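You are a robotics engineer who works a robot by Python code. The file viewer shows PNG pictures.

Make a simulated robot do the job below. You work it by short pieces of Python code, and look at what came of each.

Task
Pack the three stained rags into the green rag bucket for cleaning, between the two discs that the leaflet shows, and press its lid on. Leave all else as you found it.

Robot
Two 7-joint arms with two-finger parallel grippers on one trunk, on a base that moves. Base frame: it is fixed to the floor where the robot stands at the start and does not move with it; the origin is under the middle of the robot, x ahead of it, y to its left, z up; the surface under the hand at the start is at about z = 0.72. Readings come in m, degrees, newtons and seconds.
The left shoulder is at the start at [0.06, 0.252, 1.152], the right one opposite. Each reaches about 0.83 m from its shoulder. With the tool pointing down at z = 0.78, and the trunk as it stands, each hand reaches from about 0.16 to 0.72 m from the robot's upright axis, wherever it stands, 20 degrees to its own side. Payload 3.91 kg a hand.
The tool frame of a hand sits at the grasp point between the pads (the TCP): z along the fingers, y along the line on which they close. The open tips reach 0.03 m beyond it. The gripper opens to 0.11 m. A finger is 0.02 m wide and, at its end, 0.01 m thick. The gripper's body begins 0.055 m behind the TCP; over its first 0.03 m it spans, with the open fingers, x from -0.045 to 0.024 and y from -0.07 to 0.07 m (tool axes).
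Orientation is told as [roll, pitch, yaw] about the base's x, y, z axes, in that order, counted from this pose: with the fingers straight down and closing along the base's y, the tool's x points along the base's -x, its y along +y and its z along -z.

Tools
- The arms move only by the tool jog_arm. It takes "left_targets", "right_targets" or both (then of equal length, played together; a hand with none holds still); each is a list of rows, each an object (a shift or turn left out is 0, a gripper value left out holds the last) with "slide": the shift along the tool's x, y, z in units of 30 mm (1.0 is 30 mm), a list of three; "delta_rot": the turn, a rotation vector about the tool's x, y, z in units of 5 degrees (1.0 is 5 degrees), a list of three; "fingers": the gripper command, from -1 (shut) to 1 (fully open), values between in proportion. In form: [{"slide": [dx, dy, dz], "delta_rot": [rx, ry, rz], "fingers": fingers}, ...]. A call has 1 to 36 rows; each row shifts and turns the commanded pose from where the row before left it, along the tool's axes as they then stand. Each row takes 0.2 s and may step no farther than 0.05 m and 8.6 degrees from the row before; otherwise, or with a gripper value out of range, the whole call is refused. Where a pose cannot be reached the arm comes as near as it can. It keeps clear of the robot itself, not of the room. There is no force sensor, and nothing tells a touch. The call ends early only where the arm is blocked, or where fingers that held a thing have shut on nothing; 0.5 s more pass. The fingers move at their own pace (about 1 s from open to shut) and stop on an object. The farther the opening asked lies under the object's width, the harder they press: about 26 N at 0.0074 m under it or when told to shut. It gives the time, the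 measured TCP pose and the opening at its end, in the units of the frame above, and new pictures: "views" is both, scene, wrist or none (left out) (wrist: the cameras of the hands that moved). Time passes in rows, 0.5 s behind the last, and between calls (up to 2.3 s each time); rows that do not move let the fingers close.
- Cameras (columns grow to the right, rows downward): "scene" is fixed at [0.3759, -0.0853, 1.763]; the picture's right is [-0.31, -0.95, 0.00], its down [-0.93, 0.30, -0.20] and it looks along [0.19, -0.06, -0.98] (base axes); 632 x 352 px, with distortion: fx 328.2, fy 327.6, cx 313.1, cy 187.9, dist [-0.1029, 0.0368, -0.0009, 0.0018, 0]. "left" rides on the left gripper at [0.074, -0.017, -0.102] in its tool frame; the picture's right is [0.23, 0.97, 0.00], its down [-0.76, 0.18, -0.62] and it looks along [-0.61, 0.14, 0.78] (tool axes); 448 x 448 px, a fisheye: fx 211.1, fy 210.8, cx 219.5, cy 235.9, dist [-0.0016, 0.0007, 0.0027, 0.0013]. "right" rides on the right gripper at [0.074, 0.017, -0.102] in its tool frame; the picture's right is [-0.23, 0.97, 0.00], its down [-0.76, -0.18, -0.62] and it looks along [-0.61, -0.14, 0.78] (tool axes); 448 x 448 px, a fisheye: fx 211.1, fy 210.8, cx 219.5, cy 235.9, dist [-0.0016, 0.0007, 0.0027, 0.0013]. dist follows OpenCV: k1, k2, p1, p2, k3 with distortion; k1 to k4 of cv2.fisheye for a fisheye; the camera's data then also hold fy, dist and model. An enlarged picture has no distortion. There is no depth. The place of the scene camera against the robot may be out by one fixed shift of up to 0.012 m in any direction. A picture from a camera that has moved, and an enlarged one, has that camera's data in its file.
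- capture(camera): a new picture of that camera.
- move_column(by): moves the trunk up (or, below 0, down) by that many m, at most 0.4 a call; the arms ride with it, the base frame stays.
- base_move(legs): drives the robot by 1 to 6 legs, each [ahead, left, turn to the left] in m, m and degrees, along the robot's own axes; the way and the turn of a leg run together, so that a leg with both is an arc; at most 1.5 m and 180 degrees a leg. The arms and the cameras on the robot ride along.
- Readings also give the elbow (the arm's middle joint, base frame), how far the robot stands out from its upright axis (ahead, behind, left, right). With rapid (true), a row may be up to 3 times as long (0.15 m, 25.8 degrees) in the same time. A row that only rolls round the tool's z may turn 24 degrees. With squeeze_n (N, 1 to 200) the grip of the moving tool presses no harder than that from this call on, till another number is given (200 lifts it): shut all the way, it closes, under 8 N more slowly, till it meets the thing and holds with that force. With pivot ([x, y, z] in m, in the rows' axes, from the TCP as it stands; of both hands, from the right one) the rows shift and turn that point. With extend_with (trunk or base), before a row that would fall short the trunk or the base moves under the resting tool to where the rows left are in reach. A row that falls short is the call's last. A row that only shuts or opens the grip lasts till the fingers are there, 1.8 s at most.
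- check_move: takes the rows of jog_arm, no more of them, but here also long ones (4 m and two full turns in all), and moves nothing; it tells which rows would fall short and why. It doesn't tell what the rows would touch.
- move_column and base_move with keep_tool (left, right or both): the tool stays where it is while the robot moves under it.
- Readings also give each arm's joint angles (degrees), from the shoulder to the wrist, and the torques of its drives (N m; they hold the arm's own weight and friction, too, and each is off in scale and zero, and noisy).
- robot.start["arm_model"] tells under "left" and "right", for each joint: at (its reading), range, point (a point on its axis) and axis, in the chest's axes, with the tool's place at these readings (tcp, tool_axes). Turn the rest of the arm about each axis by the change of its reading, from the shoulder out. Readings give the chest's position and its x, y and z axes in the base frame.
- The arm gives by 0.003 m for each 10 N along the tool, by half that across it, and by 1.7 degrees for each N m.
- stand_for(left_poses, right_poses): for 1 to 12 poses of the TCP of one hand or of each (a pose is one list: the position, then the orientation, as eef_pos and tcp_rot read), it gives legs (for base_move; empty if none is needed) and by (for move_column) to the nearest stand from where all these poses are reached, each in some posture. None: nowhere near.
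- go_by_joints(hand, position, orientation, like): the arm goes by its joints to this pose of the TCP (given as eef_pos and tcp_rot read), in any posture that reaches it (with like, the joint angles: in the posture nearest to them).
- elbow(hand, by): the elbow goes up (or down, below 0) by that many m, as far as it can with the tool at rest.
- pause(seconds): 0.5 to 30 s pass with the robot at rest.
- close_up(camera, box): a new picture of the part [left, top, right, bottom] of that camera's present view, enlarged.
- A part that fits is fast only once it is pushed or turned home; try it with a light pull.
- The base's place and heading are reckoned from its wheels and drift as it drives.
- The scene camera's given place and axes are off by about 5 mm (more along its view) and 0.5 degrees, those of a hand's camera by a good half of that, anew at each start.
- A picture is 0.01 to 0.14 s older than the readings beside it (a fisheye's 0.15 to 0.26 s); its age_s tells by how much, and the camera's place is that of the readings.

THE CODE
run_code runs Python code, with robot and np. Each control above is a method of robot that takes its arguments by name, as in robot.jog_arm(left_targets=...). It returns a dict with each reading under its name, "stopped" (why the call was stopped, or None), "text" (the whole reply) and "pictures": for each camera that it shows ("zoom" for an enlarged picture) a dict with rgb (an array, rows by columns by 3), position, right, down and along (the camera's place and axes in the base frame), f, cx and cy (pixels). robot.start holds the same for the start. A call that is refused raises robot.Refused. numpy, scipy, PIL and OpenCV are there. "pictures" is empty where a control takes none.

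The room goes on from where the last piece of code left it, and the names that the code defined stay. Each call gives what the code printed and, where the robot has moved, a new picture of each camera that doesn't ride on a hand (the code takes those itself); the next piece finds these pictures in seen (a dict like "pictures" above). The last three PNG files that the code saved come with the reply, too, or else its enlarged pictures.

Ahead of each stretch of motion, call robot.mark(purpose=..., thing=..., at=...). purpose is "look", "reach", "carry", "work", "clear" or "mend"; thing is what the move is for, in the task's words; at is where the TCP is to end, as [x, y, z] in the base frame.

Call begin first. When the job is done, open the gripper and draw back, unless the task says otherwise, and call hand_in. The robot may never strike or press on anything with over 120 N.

Request:
begin()

```text
The code runs in /workdir/runs/start0.
time: 0.0
left_eef_pos: [0.5052, 0.3204, 0.8513]
left_tcp_rot: [0.0, 0.0, -0.1]
left_finger_gap: 0.11
left_joint angles: [60.1, 36.4, -26.3, 98.3, 48.4, -112.8, 28.5]
left_joint torques: [12.02, 3.93, 3.85, 3.25, -0.2, -0.19, -0.18]
left_elbow: [0.2365, 0.4394, 0.9407]
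right_eef_pos: [0.5434, -0.0955, 0.9823]
right_tcp_rot: [0.0, 0.0, 0.0]
right_finger_gap: 0.1101
right_joint angles: [105.2, 21.3, -71.8, 86.4, -100.6, 103.6, -117.7]
right_joint torques: [18.64, -2.87, 8.26, 0.88, -0.03, 0.02, -0.23]
right_elbow: [0.3779, -0.3488, 1.1043]
trunk travel left (down, up): [-0.414, 0.1]
robot x, y, heading: [0.0036, -0.0008, -0.2]
stands out: [0.592, 0.285, 0.518, 0.421]
chest position: [0.0423, -0.0004, 1.1604]
chest axes: [[0.904, 0.0, -0.4274], [0.0, 1.0, 0.0], [0.4274, 0.0, 0.904]]
at 0 s; pictures: scene
```

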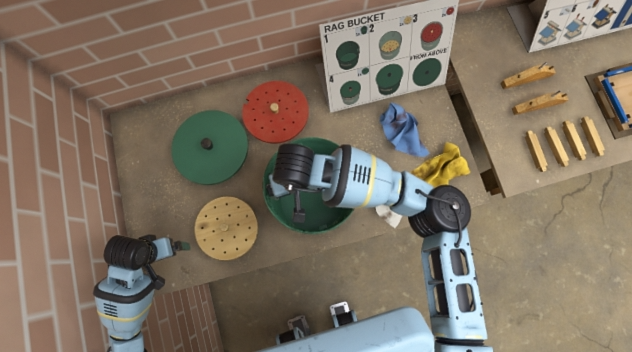

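```python
from PIL import Image
import cv2
def save(p,name):
    Image.fromarray(np.asarray(p['rgb']).astype(np.uint8)).save(name)
r=robot.close_up(camera='scene',box=[310,0,470,120]); print(r['text']); save(r['pictures']['zoom'],'a.png')
r=robot.close_up(camera='scene',box=[160,70,380,270]); save(r['pictures']['zoom'],'b.png')
r=robot.close_up(camera='scene',box=[340,80,510,250]); save(r['pictures']['zoom'],'c.png')
print(robot.start.keys()); print(robot.start['arm_model'])
```

```text
2.72 times; it has an f, cx and cy of its own
dict_keys(['stopped', 'text', 'time', 'left_eef_pos', 'left_tcp_rot', 'left_finger_gap', 'left_joint angles', 'left_joint torques', 'left_elbow', 'right_eef_pos', 'right_tcp_rot', 'right_finger_gap', 'right_joint angles', 'right_joint torques', 'right_elbow', 'trunk travel left (down, up)', 'robot x, y, heading', 'stands out', 'chest position', 'chest axes', 'pictures', 'arm_model'])
{'left': {'at': [60.08, 36.37, -26.34, 98.35, 48.43, -112.83, 28.48], 'range': [[-66.0, 170.0], [-23.0, 147.0], [-147.0, 147.0], [2.0, 144.0], [-164.0, 164.0], [-115.0, 115.0], [-172.0, 172.0]], 'point': [[0.02, 0.182, 0.0], [0.02, 0.252, 0.0], [0.0897, 0.3112, -0.0401], [0.2725, 0.4386, -0.1143], [0.3519, 0.4115, -0.0549], [0.4702, 0.3197, 0.0907], [0.4937, 0.3197, 0.041]], 'axis': [[0.0, -1.0, 0.0], [0.4988, 0.0, 0.8667], [-0.6979, -0.593, 0.4016], [0.2394, -0.7216, -0.6496], [-0.5666, 0.4395, -0.697], [-0.4311, -0.879, -0.2038], [-0.4274, 0.0, 0.9041]], 'slides': [False, False, False, False, False, False, False], 'tcp': [0.5514, 0.3197, -0.081], 'tool_axes': [[-0.9041, 0.0, -0.4274], [0.0, 1.0, 0.0], [0.4274, 0.0, -0.9041]]}, 'right': {'at': [105.2, 21.34, -71.84, 86.43, -100.63, 103.61, -117.7], 'range': [[-66.0, 170.0], [-23.0, 147.0], [-147.0, 147.0], [2.0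, 144.0], [-164.0, 164.0], [-115.0, 115.0], [-172.0, 172.0]], 'point': [[0.02, -0.182, 0.0], [0.02, -0.252, 0.0], [0.1097, -0.2883, 0.0244], [0.3267, -0.3466, 0.093], [0.3834, -0.2745, 0.1395], [0.4476, -0.0947, 0.2243], [0.4711, -0.0948, 0.1746]], 'axis': [[0.0, -1.0, 0.0], [0.2622, 0.0, -0.965], [0.8988, -0.364, 0.2442], [-0.3586, -0.2903, 0.8872], [0.3075, 0.8606, 0.4059], [-0.8001, 0.4647, -0.3792], [0.4282, -0.0002, -0.9037]], 'slides': [False, False, False, False, False, False, False], 'tcp': [0.5289, -0.0948, 0.0526], 'tool_axes': [[-0.9037, -0.0001, -0.4282], [0.0, 1.0, -0.0003], [0.4282, -0.0002, -0.9037]]}}
at 0 s; pictures: a.png, b.png, c.png
```

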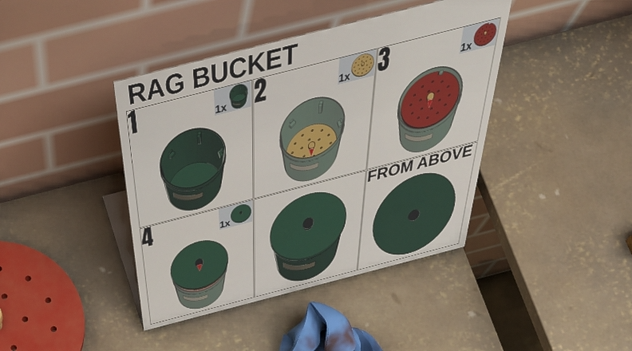

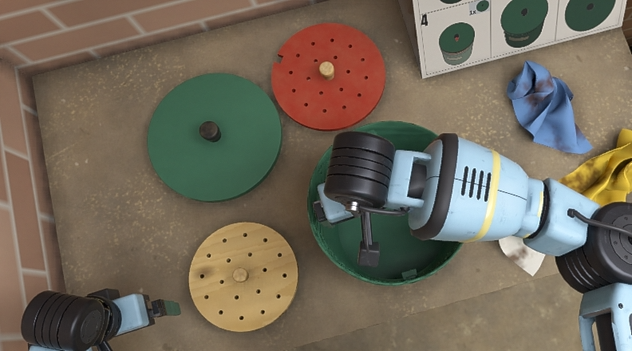

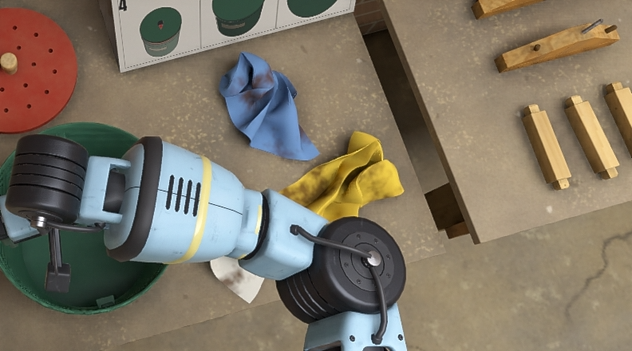

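```python
r=robot.close_up(camera='scene',box=[325,20,410,75]); save(r['pictures']['zoom'],'a.png')
r=robot.close_up(camera='scene',box=[400,0,465,55]); save(r['pictures']['zoom'],'b.png')
r=robot.close_up(camera='scene',box=[230,75,320,150]); save(r['pictures']['zoom'],'c.png')
```

```text
at 0 s; pictures: a.png, b.png, c.png
```

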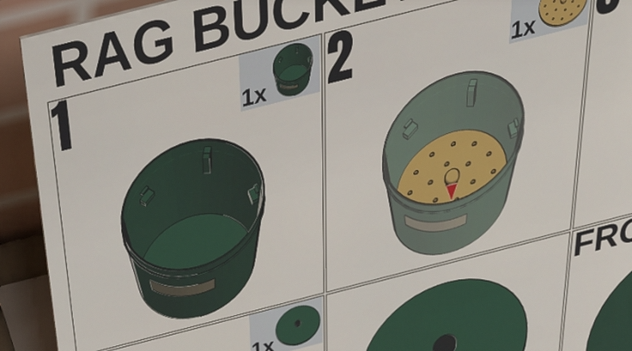

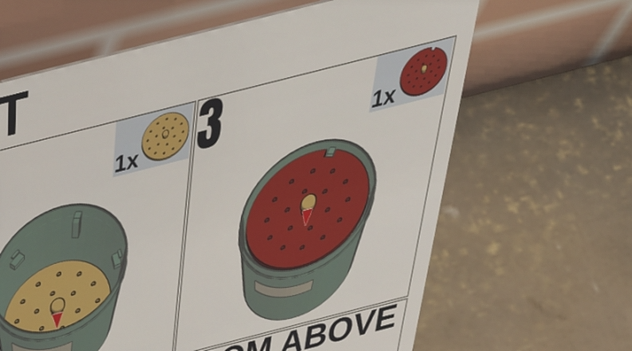

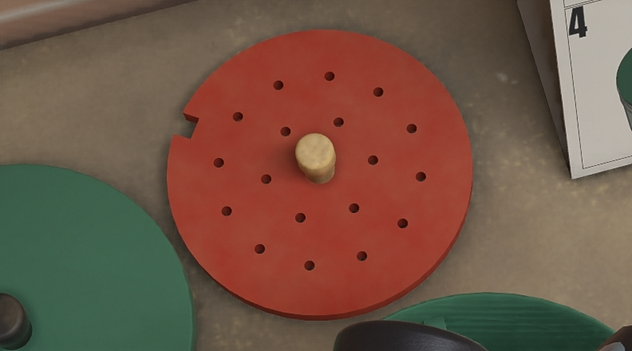

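```python
pl=robot.capture(camera='left')['pictures']['left']; pr=robot.capture(camera='right')['pictures']['right']
def save2(p,name,s=2):
    im=Image.fromarray(np.asarray(p['rgb']).astype(np.uint8)); im.resize((im.width*s,im.height*s),Image.BICUBIC).save(name)
save2(pl,'a.png'); save2(pr,'b.png')
ps=robot.capture(camera='scene')['pictures']['scene']; save2(ps,'c.png')
print({k:v for k,v in pr.items() if k!='rgb'});print({k:v for k,v in ps.items() if k!='rgb'})
```

```text
{'position': array([ 0.4687, -0.0776,  1.0851]), 'right': array([0.2278, 0.9737, 0.    ]), 'down': array([ 0.7619, -0.1783,  0.6227]), 'along': array([ 0.6063, -0.1419, -0.7825]), 'f': 211.1, 'cx': 219.5, 'cy': 235.9, 'fy': 210.8, 'dist': array([-0.0016,  0.0007,  0.0027,  0.0013]), 'model': 'fisheye', 'age_s': 0.169}
{'position': array([ 0.3759, -0.0853,  1.763 ]), 'right': array([-0.3061, -0.952 ,  0.    ]), 'down': array([-0.9326,  0.2999, -0.201 ]), 'along': array([ 0.1913, -0.0615, -0.9796]), 'f': 328.2, 'cx': 313.1, 'cy': 187.9, 'fy': 327.6, 'dist': array([-0.1029,  0.0368, -0.0009,  0.0018,  0.    ]), 'model': 'radial', 'age_s': 0.092}
at 0 s; pictures: a.png, b.png, c.png
```

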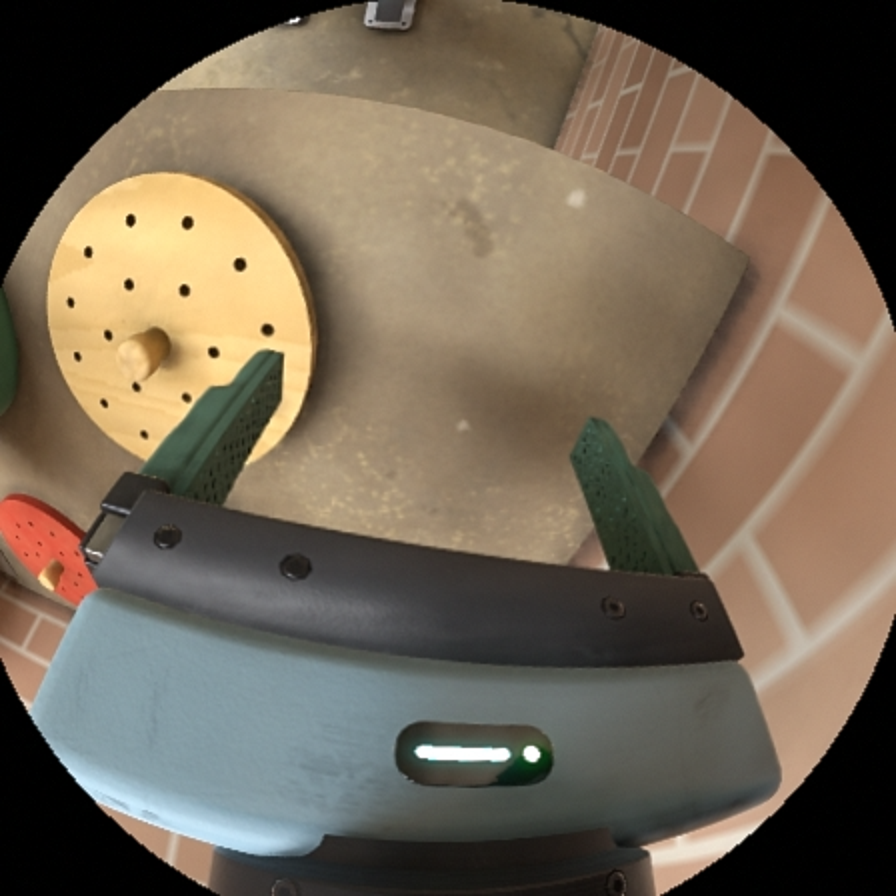

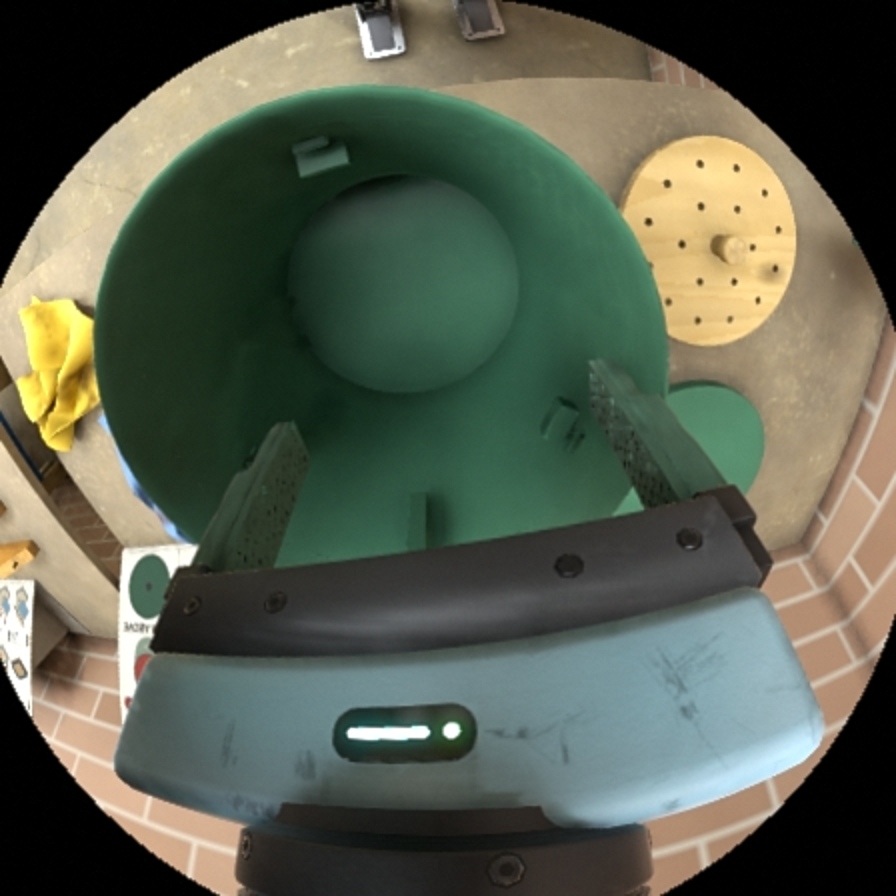

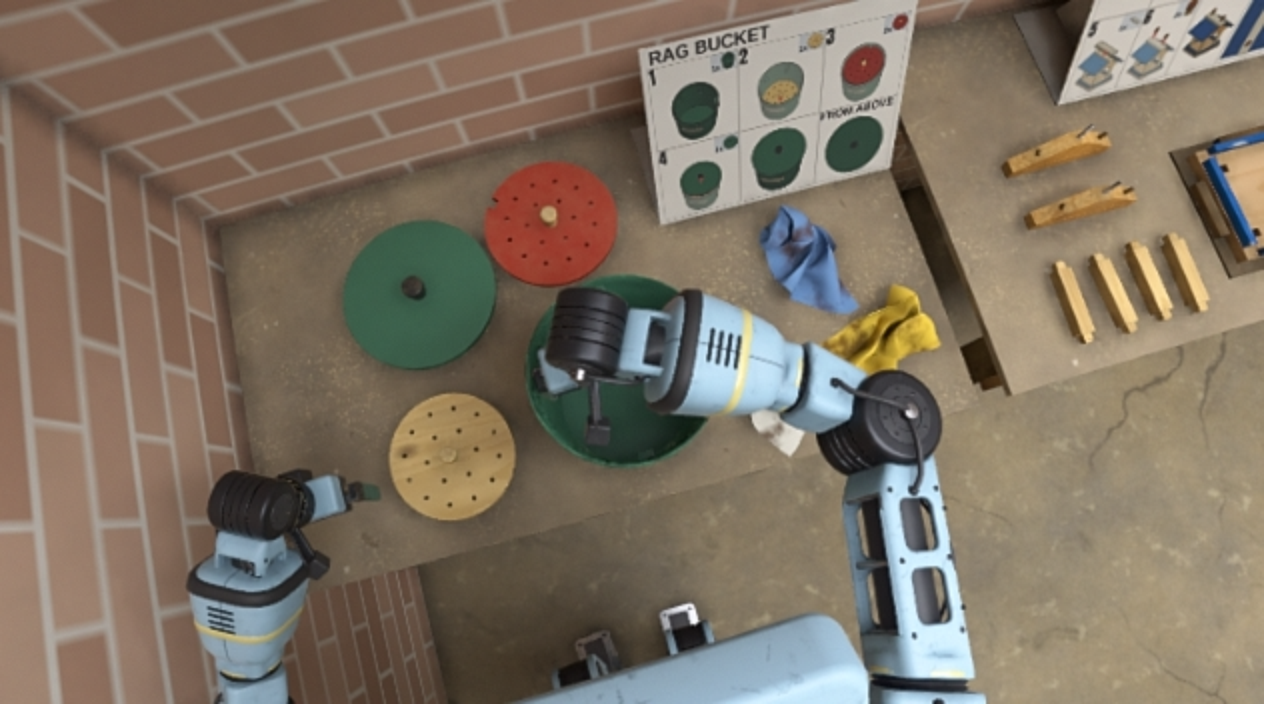

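```python
from scipy.spatial.transform import Rotation as Rot
from scipy.optimize import least_squares
np.set_printoptions(precision=4,suppress=True)
def K(p): return np.array([[p['f'],0,p['cx']],[0,p.get('fy',p['f']),p['cy']],[0,0,1.]])
def RC(p): return np.array([p['right'],p['down'],p['along']]).T
def ray(p,uv):
    uv=np.array(uv,float).reshape(-1,1,2)
    m=p.get('model')
    if m=='fisheye': n=cv2.fisheye.undistortPoints(uv,K(p),np.array(p['dist'],float)).reshape(-1,2)
    elif m is not None and p.get('dist') is not None: n=cv2.undistortPointsIter(uv,K(p),np.array(p['dist'],float),None,None,(3,100,1e-9)).reshape(-1,2)
    else: n=(uv.reshape(-1,2)-[p['cx'],p['cy']])/[p['f'],p.get('fy',p['f'])]
    d=np.c_[n,np.ones(len(n))]@RC(p).T
    return d/np.linalg.norm(d,axis=1)[:,None]
def proj(p,X):
    X=np.array(X,float).reshape(-1,3); c=(X-p['position'])@RC(p)
    m=p.get('model')
    if m=='fisheye':
        r=np.hypot(c[:,0],c[:,1]); th=np.arctan2(r,c[:,2]); k=p['dist']
        td=th*(1+k[0]*th**2+k[1]*th**4+k[2]*th**6+k[3]*th**8); n=c[:,:2]*(td/np.maximum(r,1e-9))[:,None]
    elif m is not None and p.get('dist') is not None:
        n=c[:,:2]/c[:,2:]; k=p['dist']; x,y=n.T; r2=x*x+y*y; s=1+k[0]*r2+k[1]*r2**2+k[4]*r2**3
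        n=np.c_[x*s+2*k[2]*x*y+k[3]*(r2+2*x*x), y*s+k[2]*(r2+2*y*y)+2*k[3]*x*y]
    else: n=c[:,:2]/c[:,2:]
    return n*[p['f'],p.get('fy',p['f'])]+[p['cx'],p['cy']]
def onz(p,uv,z):
    d=ray(p,uv); t=(z-p['position'][2])/d[:,2]; return np.squeeze(p['position']+d*t[:,None])
def tri(obs):
    A=np.zeros((3,3));b=np.zeros(3)
    for p,uv in obs:
        d=ray(p,uv)[0];M=np.eye(3)-np.outer(d,d);A+=M;b+=M@p['position']
    X=np.linalg.solve(A,b)
    return X,[float(np.linalg.norm(np.cross(X-p['position'],ray(p,uv)[0]))) for p,uv in obs]
def zoom(cam,box,name=None):
    p=robot.close_up(camera=cam,box=box)['pictures']['zoom']
    if name: save(p,name)
    return p
zw=zoom('scene',[180,190,272,268],'a.png')
zl=zoom('scene',[160,102,260,192],'b.png')
zb=zoom('scene',[255,130,370,240],'c.png')
zr=zoom('scene',[230,75,320,150])
print({k:v for k,v in zw.items() if k!='rgb'}, zw['rgb'].shape)
```

```text
{'position': array([ 0.3759, -0.0853,  1.763 ]), 'right': array([-0.3061, -0.952 ,  0.    ]), 'down': array([-0.9326,  0.2999, -0.201 ]), 'along': array([ 0.1913, -0.0615, -0.9796]), 'f': 1437.5, 'cx': 705.0, 'cy': -9.4, 'age_s': 0.092} (351, 632, 3)
at 0 s; pictures: a.png, b.png, c.png
```

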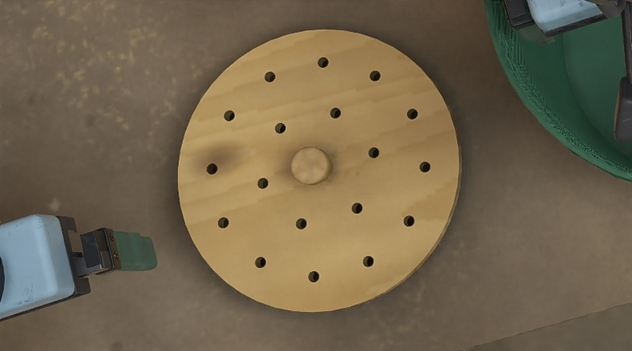

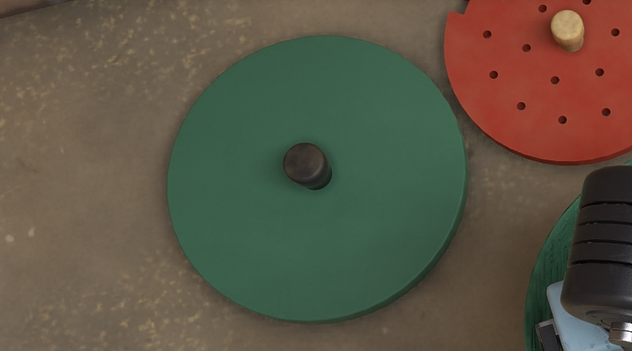

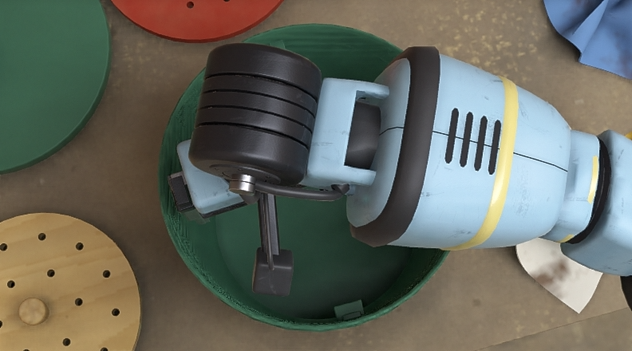

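```python
zlw=zoom('left',[15,75,175,245],'a.png')
zrw=zoom('right',[295,55,415,185],'b.png')
zrb=zoom('right',[40,30,345,300],'c.png')
for z in (zlw,zrw,zrb): print({k:v for k,v in z.items() if k!='rgb'}, z['rgb'].shape)
```

```text
{'position': array([0.431 , 0.3024, 0.9527]), 'right': array([-0.2285,  0.9735, -0.0011]), 'down': array([0.7614, 0.1794, 0.6229]), 'along': array([ 0.6066,  0.1415, -0.7823]), 'f': 202.8, 'cx': 434.7, 'cy': 434.7, 'age_s': 0.192} (448, 448, 3)
{'position': array([ 0.4687, -0.0776,  1.0851]), 'right': array([0.2278, 0.9737, 0.    ]), 'down': array([ 0.7619, -0.1783,  0.6227]), 'along': array([ 0.6063, -0.1419, -0.7825]), 'f': 237.5, 'cx': -61.3, 'cy': 509.0, 'age_s': 0.169} (448, 448, 3)
{'position': array([ 0.4687, -0.0776,  1.0851]), 'right': array([0.2278, 0.9737, 0.    ]), 'down': array([ 0.7619, -0.1783,  0.6227]), 'along': array([ 0.6063, -0.1419, -0.7825]), 'f': 104.5, 'cx': 223.8, 'cy': 223.8, 'age_s': 0.169} (448, 448, 3)
at 0 s; pictures: a.png, b.png, c.png
```

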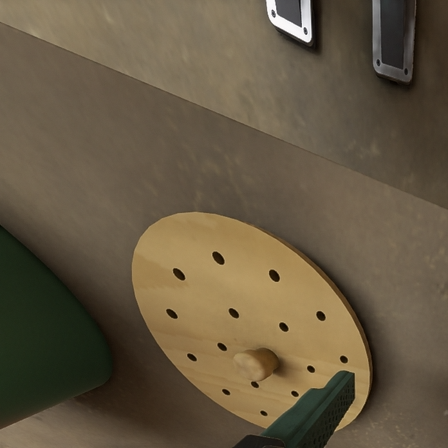

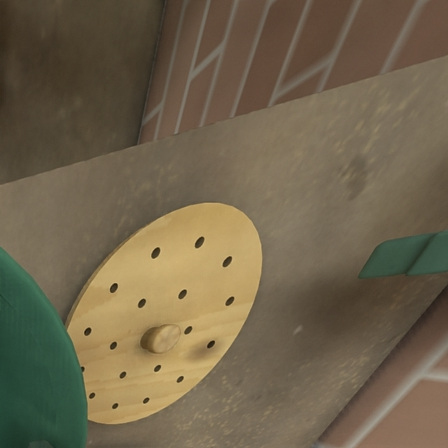

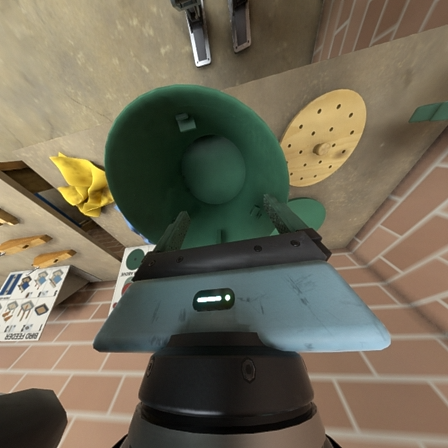

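```python
from scipy import ndimage as ndi
def holes(p,pts,r=6):
    g=np.asarray(p['rgb']).astype(float)[:,:,0]; out=[]
    for u,v in pts:
        for it in range(2):
            u0,v0=int(round(u)),int(round(v)); w=g[v0-r:v0+r+1,u0-r:u0+r+1]
            bg=np.percentile(w,80); m=np.clip((bg*0.8-w)/(bg*0.3),0,1); yy,xx=np.mgrid[-r:r+1,-r:r+1]
            u,v=u0+(m*xx).sum()/m.sum(),v0+(m*yy).sum()/m.sum()
        out.append((u,v))
    return np.array(out)
hs=holes(zw,[(323,62),(375,76),(412,114),(425,167),(409,221),(368,261),(313,276),(260,262),(223,222),(212,168),(229,115),(270,76),(335,113),(374,152),(357,208),(301,223),(263,183),(280,128)],9)
hl=holes(zlw,[(179,274),(218,258),(274,275),(320,316),(344,359),(172,314),(234,313),(284,327),(192,357),(222,346),(311,369),(227,392),(264,413),(295,393)],8)
hr=holes(zrw,[(199,242),(156,253),(227,261),(114,288),(183,294),(142,303),(230,300),(87,331),(113,345),(211,344),(123,375),(157,368),(180,379),(146,400),(115,406),(92,395)],7)
for z in (0.72,0.73,0.74):
    print(z)
    S=onz(zw,hs,z);print(S.mean(0), np.linalg.norm(S-S.mean(0),axis=1)[[0,3,12]])
    for p,h in((zlw,hl),(zrw,hr)):
        L=onz(p,h,z); idx=np.linalg.norm(L[:,None]-S[None],axis=2).argmin(1); print(idx,(L-S[idx]).mean(0),(L-S[idx]).std(0))
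```

```text
0.72
[0.5409 0.1553 0.72  ] [0.077  0.0769 0.0411]
[ 4  5  6  7  8  3 14 15  2  2 16  1  0 17] [ 0.0036 -0.0176  0.    ] [0.007  0.0094 0.    ]
[ 6  5  7  4 15 14  8  3 13  9 12 10 10 11  0  1] [0.0032 0.0172 0.    ] [0.005  0.0085 0.    ]
0.73
[0.5393 0.153  0.73  ] [0.0763 0.0762 0.0407]
[ 4  5  6  7  8  3 14 15  2 13 16  1  0 17] [ 0.002  -0.0103  0.    ] [0.0036 0.0038 0.    ]
[ 6  5  7  4 15 14  8  3 13  9 12 17 10 11  0  1] [0.004  0.0146 0.    ] [0.0015 0.0028 0.    ]
0.74
[0.5377 0.1507 0.74  ] [0.0755 0.0754 0.0403]
[ 4  5  6  7  8  3 14 15  2 13 16  1  0 17] [-0.0009 -0.0005  0.    ] [0.0021 0.0022 0.    ]
[ 6  5  7  4 15 14  8  3 13  9 12 17 10 11  0  1] [0.0035 0.01   0.    ] [0.0006 0.0022 0.    ]
at 0 s; pictures: none, as the robot has not moved
```

```python
il=[4,5,6,7,8,3,14,15,2,13,16,1,0,17]; ir=[6,5,7,4,15,14,8,3,13,9,12,17,10,11,0,1]
for z in (0.735,0.74,0.745,0.75):
    S=onz(zw,hs,z);L=onz(zlw,hl,z);R=onz(zrw,hr,z)
    def sim(A,B):
        a=A[:,0]+1j*A[:,1];b=B[:,0]+1j*B[:,1];a0=a-a.mean();b0=b-b.mean();s=(np.conj(a0)*b0).sum()/(abs(a0)**2).sum()
        c=S.mean(0);cc=(c[0]+1j*c[1]-a.mean())*s+b.mean()
        return round(abs(s),4),round(np.degrees(np.angle(s)),2),np.round(cc,4),round(np.abs(b0-s*a0).mean(),5)
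    print(z,S.mean(0),sim(S[il],L),sim(S[ir],R))
print(tri([(zlw,(249,364)),(zrw,(167,338))]), tri([(zlw,(249,364)),(zrw,(167,338)),(zw,(309.5,165.5))]))
```

```text
0.735 [0.5385 0.1518 0.735 ] (np.float64(1.0578), np.float64(-0.08), np.complex128(0.5399+0.1469j), np.float64(0.0011)) (np.float64(1.0269), np.float64(-0.85), np.complex128(0.5423+0.1641j), np.float64(0.00099))
0.74 [0.5377 0.1507 0.74  ] (np.float64(1.0385), np.float64(-0.08), np.complex128(0.5374+0.1505j), np.float64(0.00108)) (np.float64(1.0172), np.float64(-0.85), np.complex128(0.5412+0.1606j), np.float64(0.00098))
0.745 [0.5369 0.1495 0.745 ] (np.float64(1.0191), np.float64(-0.08), np.complex128(0.5349+0.1541j), np.float64(0.00105)) (np.float64(1.0074), np.float64(-0.85), np.complex128(0.5402+0.1572j), np.float64(0.00096))
0.75 [0.5362 0.1484 0.75  ] (np.float64(0.9995), np.float64(-0.08), np.complex128(0.5324+0.1576j), np.float64(0.00103)) (np.float64(0.9975), np.float64(-0.85), np.complex128(0.5391+0.1537j), np.float64(0.00095))
(array([0.535 , 0.1551, 0.7721]), [0.004049376950855178, 0.0040493769508552786]) (array([0.5357, 0.1524, 0.7711]), [0.00404836745174662, 0.005183192216959393, 0.003607718545875203])
at 0 s; pictures: none, as the robot has not moved
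```

```python
def ortho(p,z,x0,x1,y0,y1,res=0.001):
    xs=np.arange(x1,x0,-res);ys=np.arange(y1,y0,-res);X,Y=np.meshgrid(xs,ys,indexing='ij')
    P=np.c_[X.ravel(),Y.ravel(),np.full(X.size,z)];uv=proj(p,P).astype(np.float32)
    im=cv2.remap(np.asarray(p['rgb']).astype(np.uint8),uv[:,0].reshape(X.shape),uv[:,1].reshape(X.shape),cv2.INTER_CUBIC)
    return im
def grid(im,x0,x1,y0,y1,res=0.001,step=0.05):
    im=im.copy();o=im.copy()
    for x in np.arange(np.ceil(x0/step)*step,x1,step):
        r=int(round((x1-x)/res));cv2.line(o,(0,r),(im.shape[1],r),(255,255,255),1);cv2.putText(im,'%.2f'%x,(2,r-2),0,0.4,(255,255,0),1);cv2.putText(o,'%.2f'%x,(2,r-2),0,0.4,(255,255,0),1)
    for y in np.arange(np.ceil(y0/step)*step,y1,step):
        c=int(round((y1-y)/res));cv2.line(o,(c,0),(c,im.shape[0]),(255,255,255),1);cv2.putText(im,'%.2f'%y,(c+2,12),0,0.4,(255,255,0),1);cv2.putText(o,'%.2f'%y,(c+2,12),0,0.4,(255,255,0),1)
    return cv2.addWeighted(im,0.75,o,0.25,0)
print('spot',tri([(pl,(462.5/2,425/2)),(zrw,(298,329))]))
print('corner',tri([(pl,(750/2,258/2)),(pl,(750/2,258/2)),(pr,(860/2,150/2))]))
B=(0.35,1.0,-0.75,0.55)
Image.fromarray(grid(ortho(ps,0.725,*B),*B)).save('a.png')
B=(0.35,0.9,-0.1,0.55)
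Image.fromarray(np.hstack([grid(ortho(p,0.725,*B),*B) for p in (pl,pr)])).save('b.png')
im=np.asarray(pr['rgb']).astype(float)[30:300,35:350]; im=(255*(im/255)**0.6).astype(np.uint8)
Image.fromarray(im).resize((315*4,270*4),Image.BICUBIC).save('c.png')
```

```text
spot (array([0.5762, 0.3525, 0.715 ]), [0.002822404451287066, 0.002822404451287113])
corner (array([0.3823, 0.6706, 0.5051]), [0.011346750531934858, 0.011346750531934858, 0.022693501063869744])
at 0 s; pictures: a.png, b.png, c.png
```

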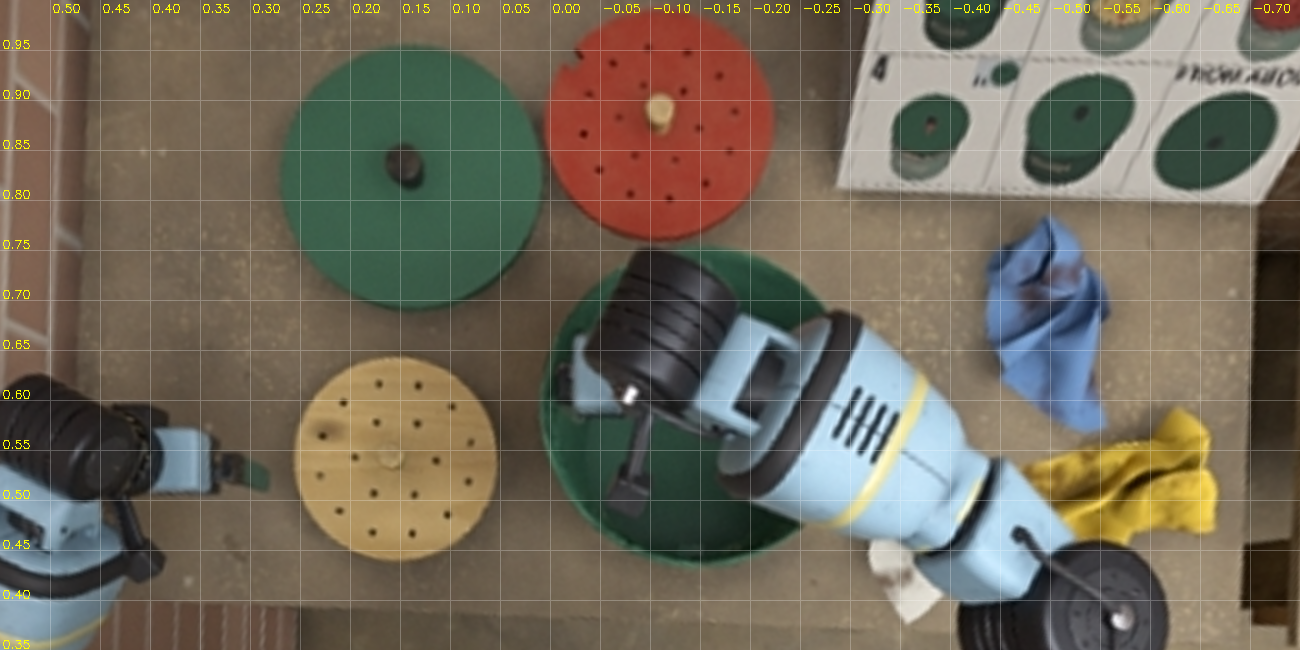

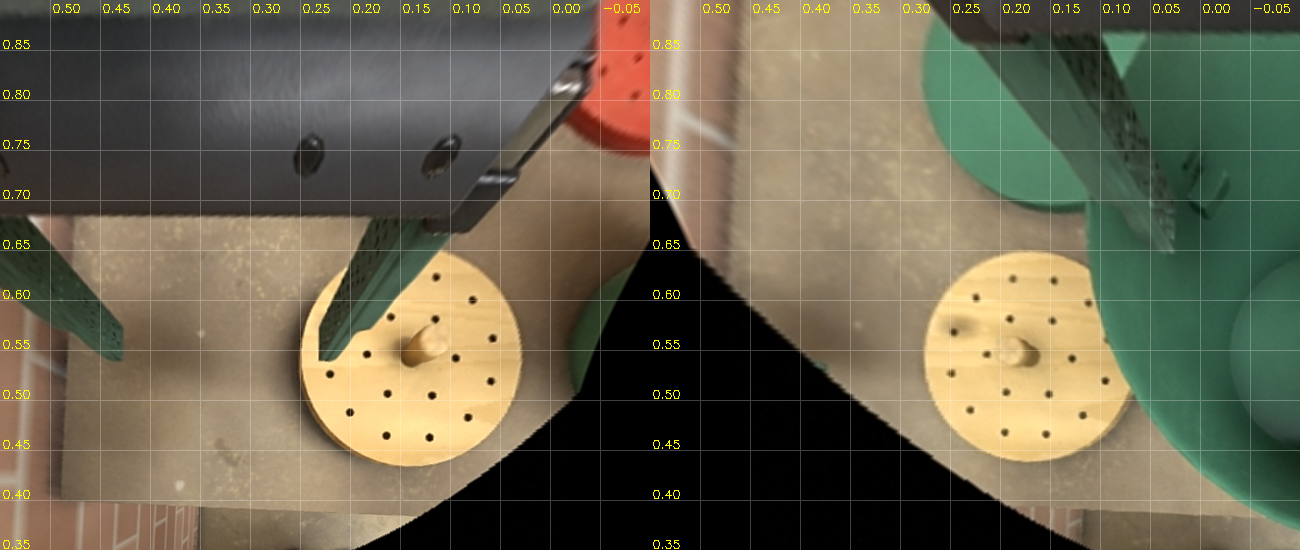

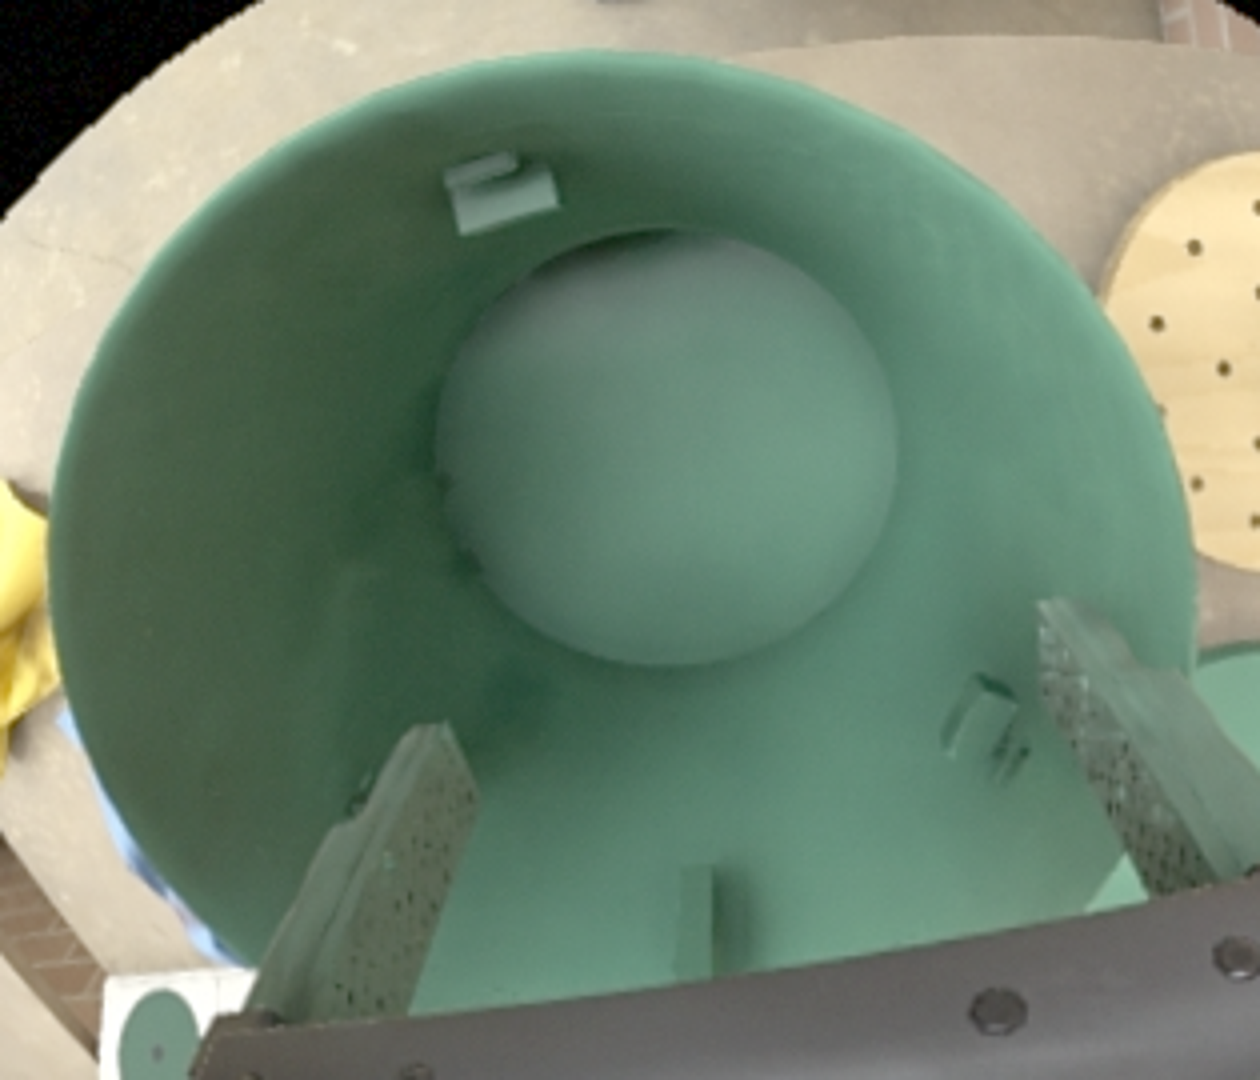

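```python
def circfit(P):
    P=np.array(P)[:,:2];A=np.c_[2*P,np.ones(len(P))];s=np.linalg.lstsq(A,(P**2).sum(1),rcond=None)[0]
    r=np.sqrt(s[2]+s[0]**2+s[1]**2);return np.array([s[0],s[1],r]),float(np.std(np.linalg.norm(P-s[:2],axis=1)))
def c4(pts): return (np.array(pts,float)+0.5)/4-0.5+[35,30]
rimR=c4([(600,47),(750,58),(880,108),(1000,195),(1100,305),(1170,440),(1196,580),(1195,650),(450,66),(300,130),(200,208),(110,320),(60,450),(47,550),(65,700),(110,810),(180,915)])
botR=c4([(660,229),(800,270),(875,355),(898,450),(870,550),(800,622),(670,666),(560,640),(480,575),(437,440),(470,330),(560,254)])
rimS=[(160,180),(165,135),(183,92),(205,66),(300,23),(360,30),(400,48),(175,245),(210,290),(260,320),(320,331),(380,316),(425,287),(445,262)]
for z in (0.90,0.92,0.93,0.94,0.95,0.96):
    print(z,circfit(onz(pr,rimR,z)),circfit(onz(zb,rimS,z)))
for z in (0.72,0.725,0.73): print(z,circfit(onz(pr,botR,z)))
wS=[(178,178),(190,115),(240,52),(325,29),(410,62),(450,120),(458,165),(440,235),(390,287),(310,311),(235,285),(195,238)]
print('wood',circfit(onz(zw,wS,0.746)))
lS=[(167,185),(185,112),(240,55),(325,35),(410,62),(455,120),(466,175),(440,250),(380,302),(300,320),(225,292),(180,240)]
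for z in (0.735,0.745,0.755):print('lid',z,circfit(onz(zl,lS,z)))
rS=[(167,180),(205,85),(260,42),(330,29),(410,58),(460,115),(472,170),(455,235),(400,293),(310,315),(230,290),(180,230)]
for z in (0.73,0.74):print('red',z,circfit(onz(zr,rS,z)))
```

```text
0.9 (array([ 0.5779, -0.1491,  0.1712]), 0.0014311148591629) (array([ 0.5558, -0.1407,  0.1333]), 0.0006849319934683635)
0.92 (array([ 0.5661, -0.1414,  0.1527]), 0.0012764833238670828) (array([ 0.5516, -0.1394,  0.1302]), 0.0006690587143613326)
0.93 (array([ 0.5602, -0.1375,  0.1435]), 0.0011991675562191613) (array([ 0.5495, -0.1388,  0.1287]), 0.0006611220748078268)
0.94 (array([ 0.5543, -0.1337,  0.1342]), 0.0011218517885712438) (array([ 0.5475, -0.1381,  0.1272]), 0.0006531854352543068)
0.95 (array([ 0.5484, -0.1298,  0.125 ]), 0.0010445360209233282) (array([ 0.5454, -0.1375,  0.1256]), 0.0006452487957007962)
0.96 (array([ 0.5425, -0.1259,  0.1157]), 0.000967220253275421) (array([ 0.5433, -0.1368,  0.1241]), 0.0006373121561472737)
0.72 (array([ 0.5473, -0.1306,  0.1021]), 0.0005345782619205464)
0.725 (array([ 0.5462, -0.1299,  0.1007]), 0.0005272572777803028)
0.73 (array([ 0.5451, -0.1292,  0.0993]), 0.0005199362936400693)
wood (array([0.5377, 0.1493, 0.0986]), 0.0013228177465618874)
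lid 0.735 (array([0.8195, 0.1362, 0.1296]), 0.0014780189298946793)
lid 0.745 (array([0.8152, 0.134 , 0.1284]), 0.0014636413138451325)
lid 0.755 (array([0.8109, 0.1319, 0.1271]), 0.0014492636977956096)
red 0.73 (array([ 0.8725, -0.1098,  0.113 ]), 0.0008745839908050042)
red 0.74 (array([ 0.8676, -0.1096,  0.1119]), 0.0008661175436529717)
at 0 s; pictures: none, as the robot has not moved
```

```python
zk=zoom('scene',[250,280,380,352],'a.png')
print(tri([(ps,(679/2,606/2)),(pr,(383/2,55/2))]), tri([(ps,(594/2,635/2)),(pr,(485/2,37/2))]))
R0=np.diag([-1.,1,-1])
def Rm(rpy): return Rot.from_euler('xyz',rpy,degrees=True).as_matrix()@R0
def rpy(R): return Rot.from_matrix(R@R0.T).as_euler('xyz',degrees=True)
W=[0.537,0.153,0.78];Bk=[0.547,-0.131,0.78]
for nm,kw in dict(
 a=dict(left_poses=[W+[0,0,0],Bk+[0,0,0],[0.547,-0.131,1.03,0,0,0]]),
 b=dict(right_poses=[W+[0,0,0],Bk+[0,0,0],[0.547,-0.131,1.03,0,0,0]]),
 c=dict(right_poses=[[0.87,-0.108,0.765,0,0,0],[0.547,-0.131,1.03,0,0,0]]),
 d=dict(left_poses=[[0.815,0.135,0.78,0,0,0],[0.547,-0.131,1.03,0,0,0]]),
 e=dict(left_poses=[W+[0,0,0],Bk+[0,0,0],[0.815,0.135,0.78,0,0,0],[0.547,-0.131,1.03,0,0,0]],right_poses=[[0.87,-0.108,0.765,0,0,0],[0.547,-0.131,1.03,0,0,0],[0.68,-0.5,0.75,0,0,0],[0.52,-0.58,0.75,0,0,0],[0.47,-0.36,0.75,0,0,0]]),
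 ).items():
    r=robot.stand_for(**kw); print(nm,r['text'] if r else r)
r=robot.check_move(left_targets=[{'slide':[-1,-5.5,0]},{'slide':[0,0,2.3]}]);print(r)
```

```text
(array([ 0.102 , -0.129 ,  0.0295]), [0.009195114164654987, 0.009195114164655065]) (array([0.1063, 0.0993, 0.04  ]), [0.01161328828498631, 0.01161328828498637])
a legs: [[0.15, -0.075, 0.0]]
by: 0.0
b legs: [[0.075, 0.075, 0.0]]
by: -0.1
c legs: [[0.225, 0.0, 0.0], [0.0, 0.0, 15.0]]
by: -0.1
d legs: [[0.225, -0.075, 0.0]]
by: -0.1
e legs: None
by: None
{'stopped': None, 'text': 'every row is in reach', 'every row is in reach': '', 'pictures': {}}
at 0 s; pictures: scene, a.png
```

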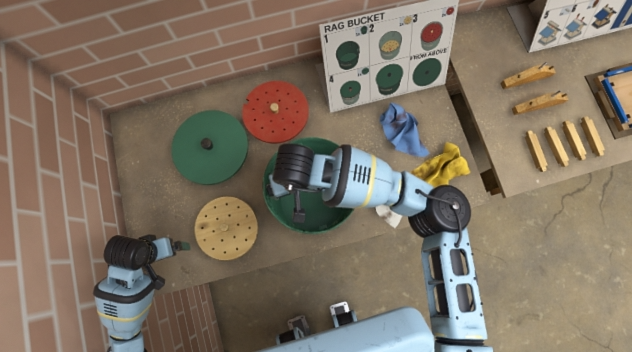

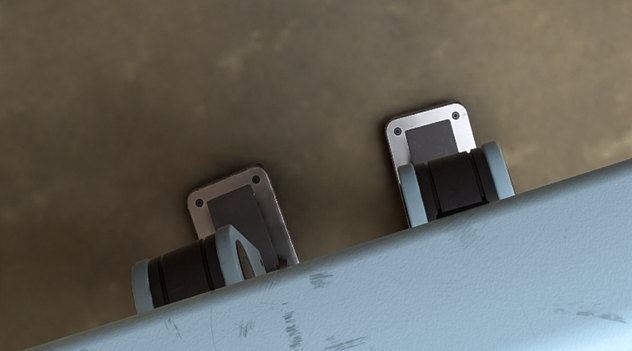

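```python
AM=robot.start['arm_model']
def fk(h,q,cp,cR):
    m=AM[h];R=np.eye(3);t=np.zeros(3);pts=[]
    for i in range(7):
        p=np.array(m['point'][i]);a=np.array(m['axis'][i]);a=a/np.linalg.norm(a)
        pts.append(R@p+t)
        Ri=Rot.from_rotvec(a*np.radians(q[i]-m['at'][i])).as_matrix()
        t=t+R@(p-Ri@p);R=R@Ri
    tcp=R@np.array(m['tcp'])+t;T=R@np.array(m['tool_axes']).T
    return cp+cR@tcp,cR@T,np.array([cp+cR@p for p in pts])
st=robot.start
cp0=np.array(st['chest position']);cR0=np.array(st['chest axes']).T
for h in('left','right'):
    print(fk(h,st[h+'_joint angles'],cp0,cR0))
def ik(h,P,R,ez,cp,cR,q0):
    lo,hi=np.array(AM[h]['range']).T
    def f(q):
        p,T,pts=fk(h,q,cp,cR)
        return np.r_[(p-P)*10,Rot.from_matrix(T@R.T).as_rotvec()*2,(pts[3][2]-ez)*0.3]
    s=least_squares(f,np.clip(q0,lo+.1,hi-.1),bounds=(lo,hi));p,T,pts=fk(h,s.x,cp,cR)
    return s.x,np.linalg.norm(p-P),pts
def chest(x,y,th,dz=0):
    Rz=Rot.from_euler('z',th,degrees=True).as_matrix();return np.array([x,y,dz])+Rz@(cp0-[0.0036,0,0]),Rz@cR0
print('knee',onz(zk,[(455,152),(180,245)],0.49))
for stand in[(0.2,-0.1,0),(0.25,-0.15,0),(0.25,-0.22,0)]:
    cp,cR=chest(*stand);print(stand)
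    for nm,h,P,yaw,ez in [('wood','left',W,-20,0.95),('hov','left',[0.547,-0.131,1.03],-45,1.2),('in','left',Bk,-45,1.17),('lid','left',[0.815,0.135,0.78],0,1.0),('redL','left',[0.87,-0.108,0.765],0,1.0),('redR','right',[0.87,-0.108,0.765],0,1.0),
       ('white','right',[0.47,-0.36,0.75],0,0.95),('yel','right',[0.52,-0.58,0.75],0,0.95),('blue','right',[0.68,-0.5,0.75],0,0.95),('ragH','right',[0.547,-0.131,1.12],30,1.2)]:
        q,e,pts=ik(h,np.array(P),Rm([0,0,yaw]),ez,cp,cR,np.array(st[h+'_joint angles']))
        print('  ',nm,np.round(q),round(e,3),pts[3])
```

```text
(array([0.5065, 0.3199, 0.8517]), array([[-1.    , -0.0019,  0.0008],
       [-0.0019,  1.    ,  0.0003],
       [-0.0008,  0.0003, -1.    ]]), array([[0.0604, 0.1816, 1.1519],
       [0.0604, 0.2516, 1.1519],
       [0.1063, 0.3108, 1.0859],
       [0.2398, 0.4384, 0.9408],
       [0.337 , 0.4114, 0.9605],
       [0.5063, 0.3198, 1.0416],
       [0.5063, 0.3198, 0.9866]]))
(array([ 0.5429, -0.0948,  0.9821]), array([[-1.    , -0.0003,  0.0006],
       [-0.0003,  1.    ,  0.0009],
       [-0.0006,  0.0009, -1.    ]]), array([[ 0.0604, -0.1824,  1.1519],
       [ 0.0604, -0.2524,  1.1519],
       [ 0.1519, -0.2886,  1.1356],
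       [ 0.3775, -0.3468,  1.1048],
       [ 0.4486, -0.2747,  1.1227],
       [ 0.5428, -0.0949,  1.1721],
       [ 0.5428, -0.095 ,  1.1171]]))
knee [[ 0.1385 -0.1323  0.49  ]
 [ 0.1392  0.097   0.49  ]]
(0.2, -0.1, 0)
   wood [ 45.  52. -46. 128.  50. -97.  38.] 0.0 [0.3529 0.3999 0.95  ]
   hov [123.   9. -85. 111.  99. -93.  58.] 0.0 [0.5866 0.1744 1.2   ]
   in [ 122.   -5. -129.  103.   87.  -50.   62.] 0.0 [0.5865 0.1007 1.17  ]
   lid [ 84.  23. -61.  59.  58. -87.  29.] 0.0 [0.5342 0.2594 1.    ]
   redL [ 94. -17. -63.  11.  53. -69.  28.] 0.029 [0.5507 0.0273 1.0531]
   redR [  97.  -16.  -87.   11. -102.   67. -152.] 0.026 [ 0.5533 -0.2343  1.0529]
   white [  31.   56.  -44.  135. -139.   92. -120.] 0.0 [ 0.2973 -0.6156  0.95  ]
   yel [   5.   51.   10.  112. -129.   92. -169.] 0.0 [ 0.2136 -0.6152  0.95  ]
   blue [  51.   47.  -32.   90. -128.   92. -159.] 0.0 [ 0.3839 -0.5864  0.95  ]
   ragH [ 122.   16.  -67.  114.  -73.  109. -108.] 0.0 [ 0.581  -0.4174  1.2   ]
(0.25, -0.15, 0)
   wood [ 20.  55. -23. 136.  46. -98.  28.] 0.0 [0.3162 0.3677 0.95  ]
   hov [123.  16. -83. 127. 101. -93.  66.] 0.0 [0.6312 0.1653 1.2   ]
   in [ 122.    1. -131.  118.   74.  -51.   75.] 0.0 [0.64   0.0848 1.17  ]
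   lid [ 80.  37. -63.  76.  62. -87.  33.] 0.0 [0.5445 0.2806 1.    ]
   redL [ 83. -11. -35.  31.  24. -87.  27.] 0.0 [0.5933 0.021  1.    ]
   redR [  95.  -21.  -84.   11. -107.   71. -147.] 0.013 [ 0.5892 -0.2549  1.0513]
   white [  44.   54.  -69.  141. -145.   93. -103.] 0.0 [ 0.3857 -0.6567  0.95  ]
   yel [  -5.   48.   12.  125. -133.   92. -162.] 0.0 [ 0.2207 -0.6544  0.95  ]
   blue [  46.   50.  -35.  104. -127.   92. -147.] 0.0 [ 0.4094 -0.6481  0.95  ]
   ragH [121.   5. -66. 115. -73. 109. -96.] 0.0 [ 0.6374 -0.4049  1.2   ]
(0.25, -0.22, 0)
   wood [  5.  52.   1. 132.  49. -97.  12.] 0.0 [0.2633 0.2943 0.95  ]
   hov [124.  30. -83. 136. 103. -92.  62.] 0.0 [0.6065 0.1712 1.2   ]
   in [ 122.   13. -135.  127.   66.  -52.   74.] 0.0 [0.6358 0.0865 1.17  ]
   lid [ 77.  42. -57.  73.  62. -87.  24.] 0.0 [0.5244 0.2346 1.    ]
   redL [ 86.   6. -63.  46.  53. -85.  34.] 0.0 [0.6042 0.0422 1.    ]
   redR [  95.  -23.  -90.   17. -104.   67. -138.] 0.032 [ 0.5834 -0.3148  1.0503]
   white [  68.   41.  -95.  137. -141.   92.  -83.] 0.0 [ 0.4875 -0.668   0.95  ]
   yel [   2.   52.   -4.  131. -136.   92. -146.] 0.0 [ 0.2522 -0.733   0.95  ]
   blue [  55.   47.  -49.  107. -128.   92. -135.] 0.0 [ 0.4451 -0.6999  0.95  ]
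   ragH [122.  -7. -67. 103. -78. 110. -97.] 0.0 [ 0.6309 -0.4069  1.2   ]
at 0 s; pictures: none, as the robot has not moved
```

```python
last=dict(robot.start)
def upd(r):
    for k,v in r.items():
        if k!='pictures': last[k]=v
    return r
def pose(h): return np.array(last[h+'_eef_pos']),Rm(last[h+'_tcp_rot'])
def brief(h=None):
    for hh in ([h] if h else ['left','right']):
        print(hh,last[hh+'_eef_pos'],last[hh+'_tcp_rot'],'gap',last[hh+'_finger_gap'],'elb',last[hh+'_elbow'],'\n   q',last[hh+'_joint angles'],'tq',last[hh+'_joint torques'])
    print('t',last['time'],'stopped',last['stopped'],'base',last['robot x, y, heading'],'chest',last['chest position'])
def gapcmd(g): return float(np.clip(g/0.11*2-1,-1,1))
def path(h,wps,v=0.04,w=7.0,rnd=0.04,n=None,start=None):
    # wps: list of (pos, rpy or R); returns list of poses
    P0,Rr0=start if start is not None else pose(h)
    Ps=[P0]+[np.array(p,float) for p,_ in wps]
    Rs=[Rr0]+[(Rm(r) if np.ndim(r)==1 else np.array(r)) for _,r in wps]
    rv=[Rot.from_matrix(R@Rr0.T).as_rotvec() for R in Rs]
    X=np.c_[Ps,rv]; sc=v/np.radians(w)
    ln=lambda d: np.maximum(np.linalg.norm(d[...,:3],axis=-1),sc*np.linalg.norm(d[...,3:],axis=-1))
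    pts=[X[0]]
    for i in range(1,len(X)-1):
        a,b=X[i-1]-X[i],X[i+1]-X[i]
        A=X[i]+a*min(0.5,rnd/max(ln(a),1e-6));Bq=X[i]+b*min(0.5,rnd/max(ln(b),1e-6))
        for t in np.linspace(0,1,12): pts.append((1-t)**2*A+2*t*(1-t)*X[i]+t*t*Bq)
    pts.append(X[-1]);pts=np.array(pts)
    s=np.r_[0,np.cumsum(ln(np.diff(pts,axis=0))+1e-9)]
    def prof(n):
        k=np.arange(n);return np.minimum(1,np.minimum((k+0.8)/2.2,(n-k-0.3)/2.6))
    if n is None:
        n=1
        while prof(n).sum()*v<s[-1]: n+=1
    u=np.cumsum(prof(n));u=u/u[-1]*s[-1]
    Y=np.array([np.interp(u,s,pts[:,j]) for j in range(6)]).T
    return [(P0,Rr0)]+[(y[:3],Rot.from_rotvec(y[3:]).as_matrix()@Rr0) for y in Y]
def rows(ps_,f=None):
    out=[]
    for (p0,Ra),(p1,Rb) in zip(ps_[:-1],ps_[1:]):
        d={'slide':(Ra.T@(p1-p0)/0.03).tolist(),'delta_rot':(np.degrees(Rot.from_matrix(Ra.T@Rb).as_rotvec())/5).tolist()}
        if f is not None: d['fingers']=f
        out.append(d)
    return out
def chk(h,wps,**k):
    rr=rows(path(h,wps,**k));print(len(rr),robot.check_move(**{h+'_targets':rr})['text'])
def go(h,wps,f=None,extra=[],kw={},**k):
    rr=rows(path(h,wps,**k),f)+extra
    c=robot.check_move(**{h+'_targets':rr})['text']
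    if 'every row is in reach' not in c: print('NOT MOVED',c);raise RuntimeError(c)
    r=upd(robot.jog_arm(**{h+'_targets':rr},**kw));brief(h)
    if r['stopped']: print(r['text'])
    return r
def cap(c): return robot.capture(camera=c)['pictures'][c]
T=[0.36,-0.30,1.02]
robot.mark(purpose='clear',thing='green rag bucket',at=T)
go('right',[([0.54,-0.10,1.025],[0,0,0]),(T,[0,0,0])],rnd=0.025)
zb1=zoom('scene',[255,130,370,240],'a.png'); zrag=zoom('scene',[350,90,490,240],'b.png')
```

```text
right [0.36, -0.2969, 1.0205] [0.1, -0.1, 0.0] gap 0.1101 elb [0.1975, -0.5583, 1.1525] 
   q [110.7, 70.4, -72.8, 133.5, -82.2, 100.3, -116.4] tq [10.44, -1.62, 7.13, -0.7, 0.08, 0.1, -0.13]
t 2.5 stopped None base [0.0036, -0.0008, -0.2] chest [0.0406, 0.0009, 1.1624]
at 2 s; pictures: scene, a.png, b.png
```

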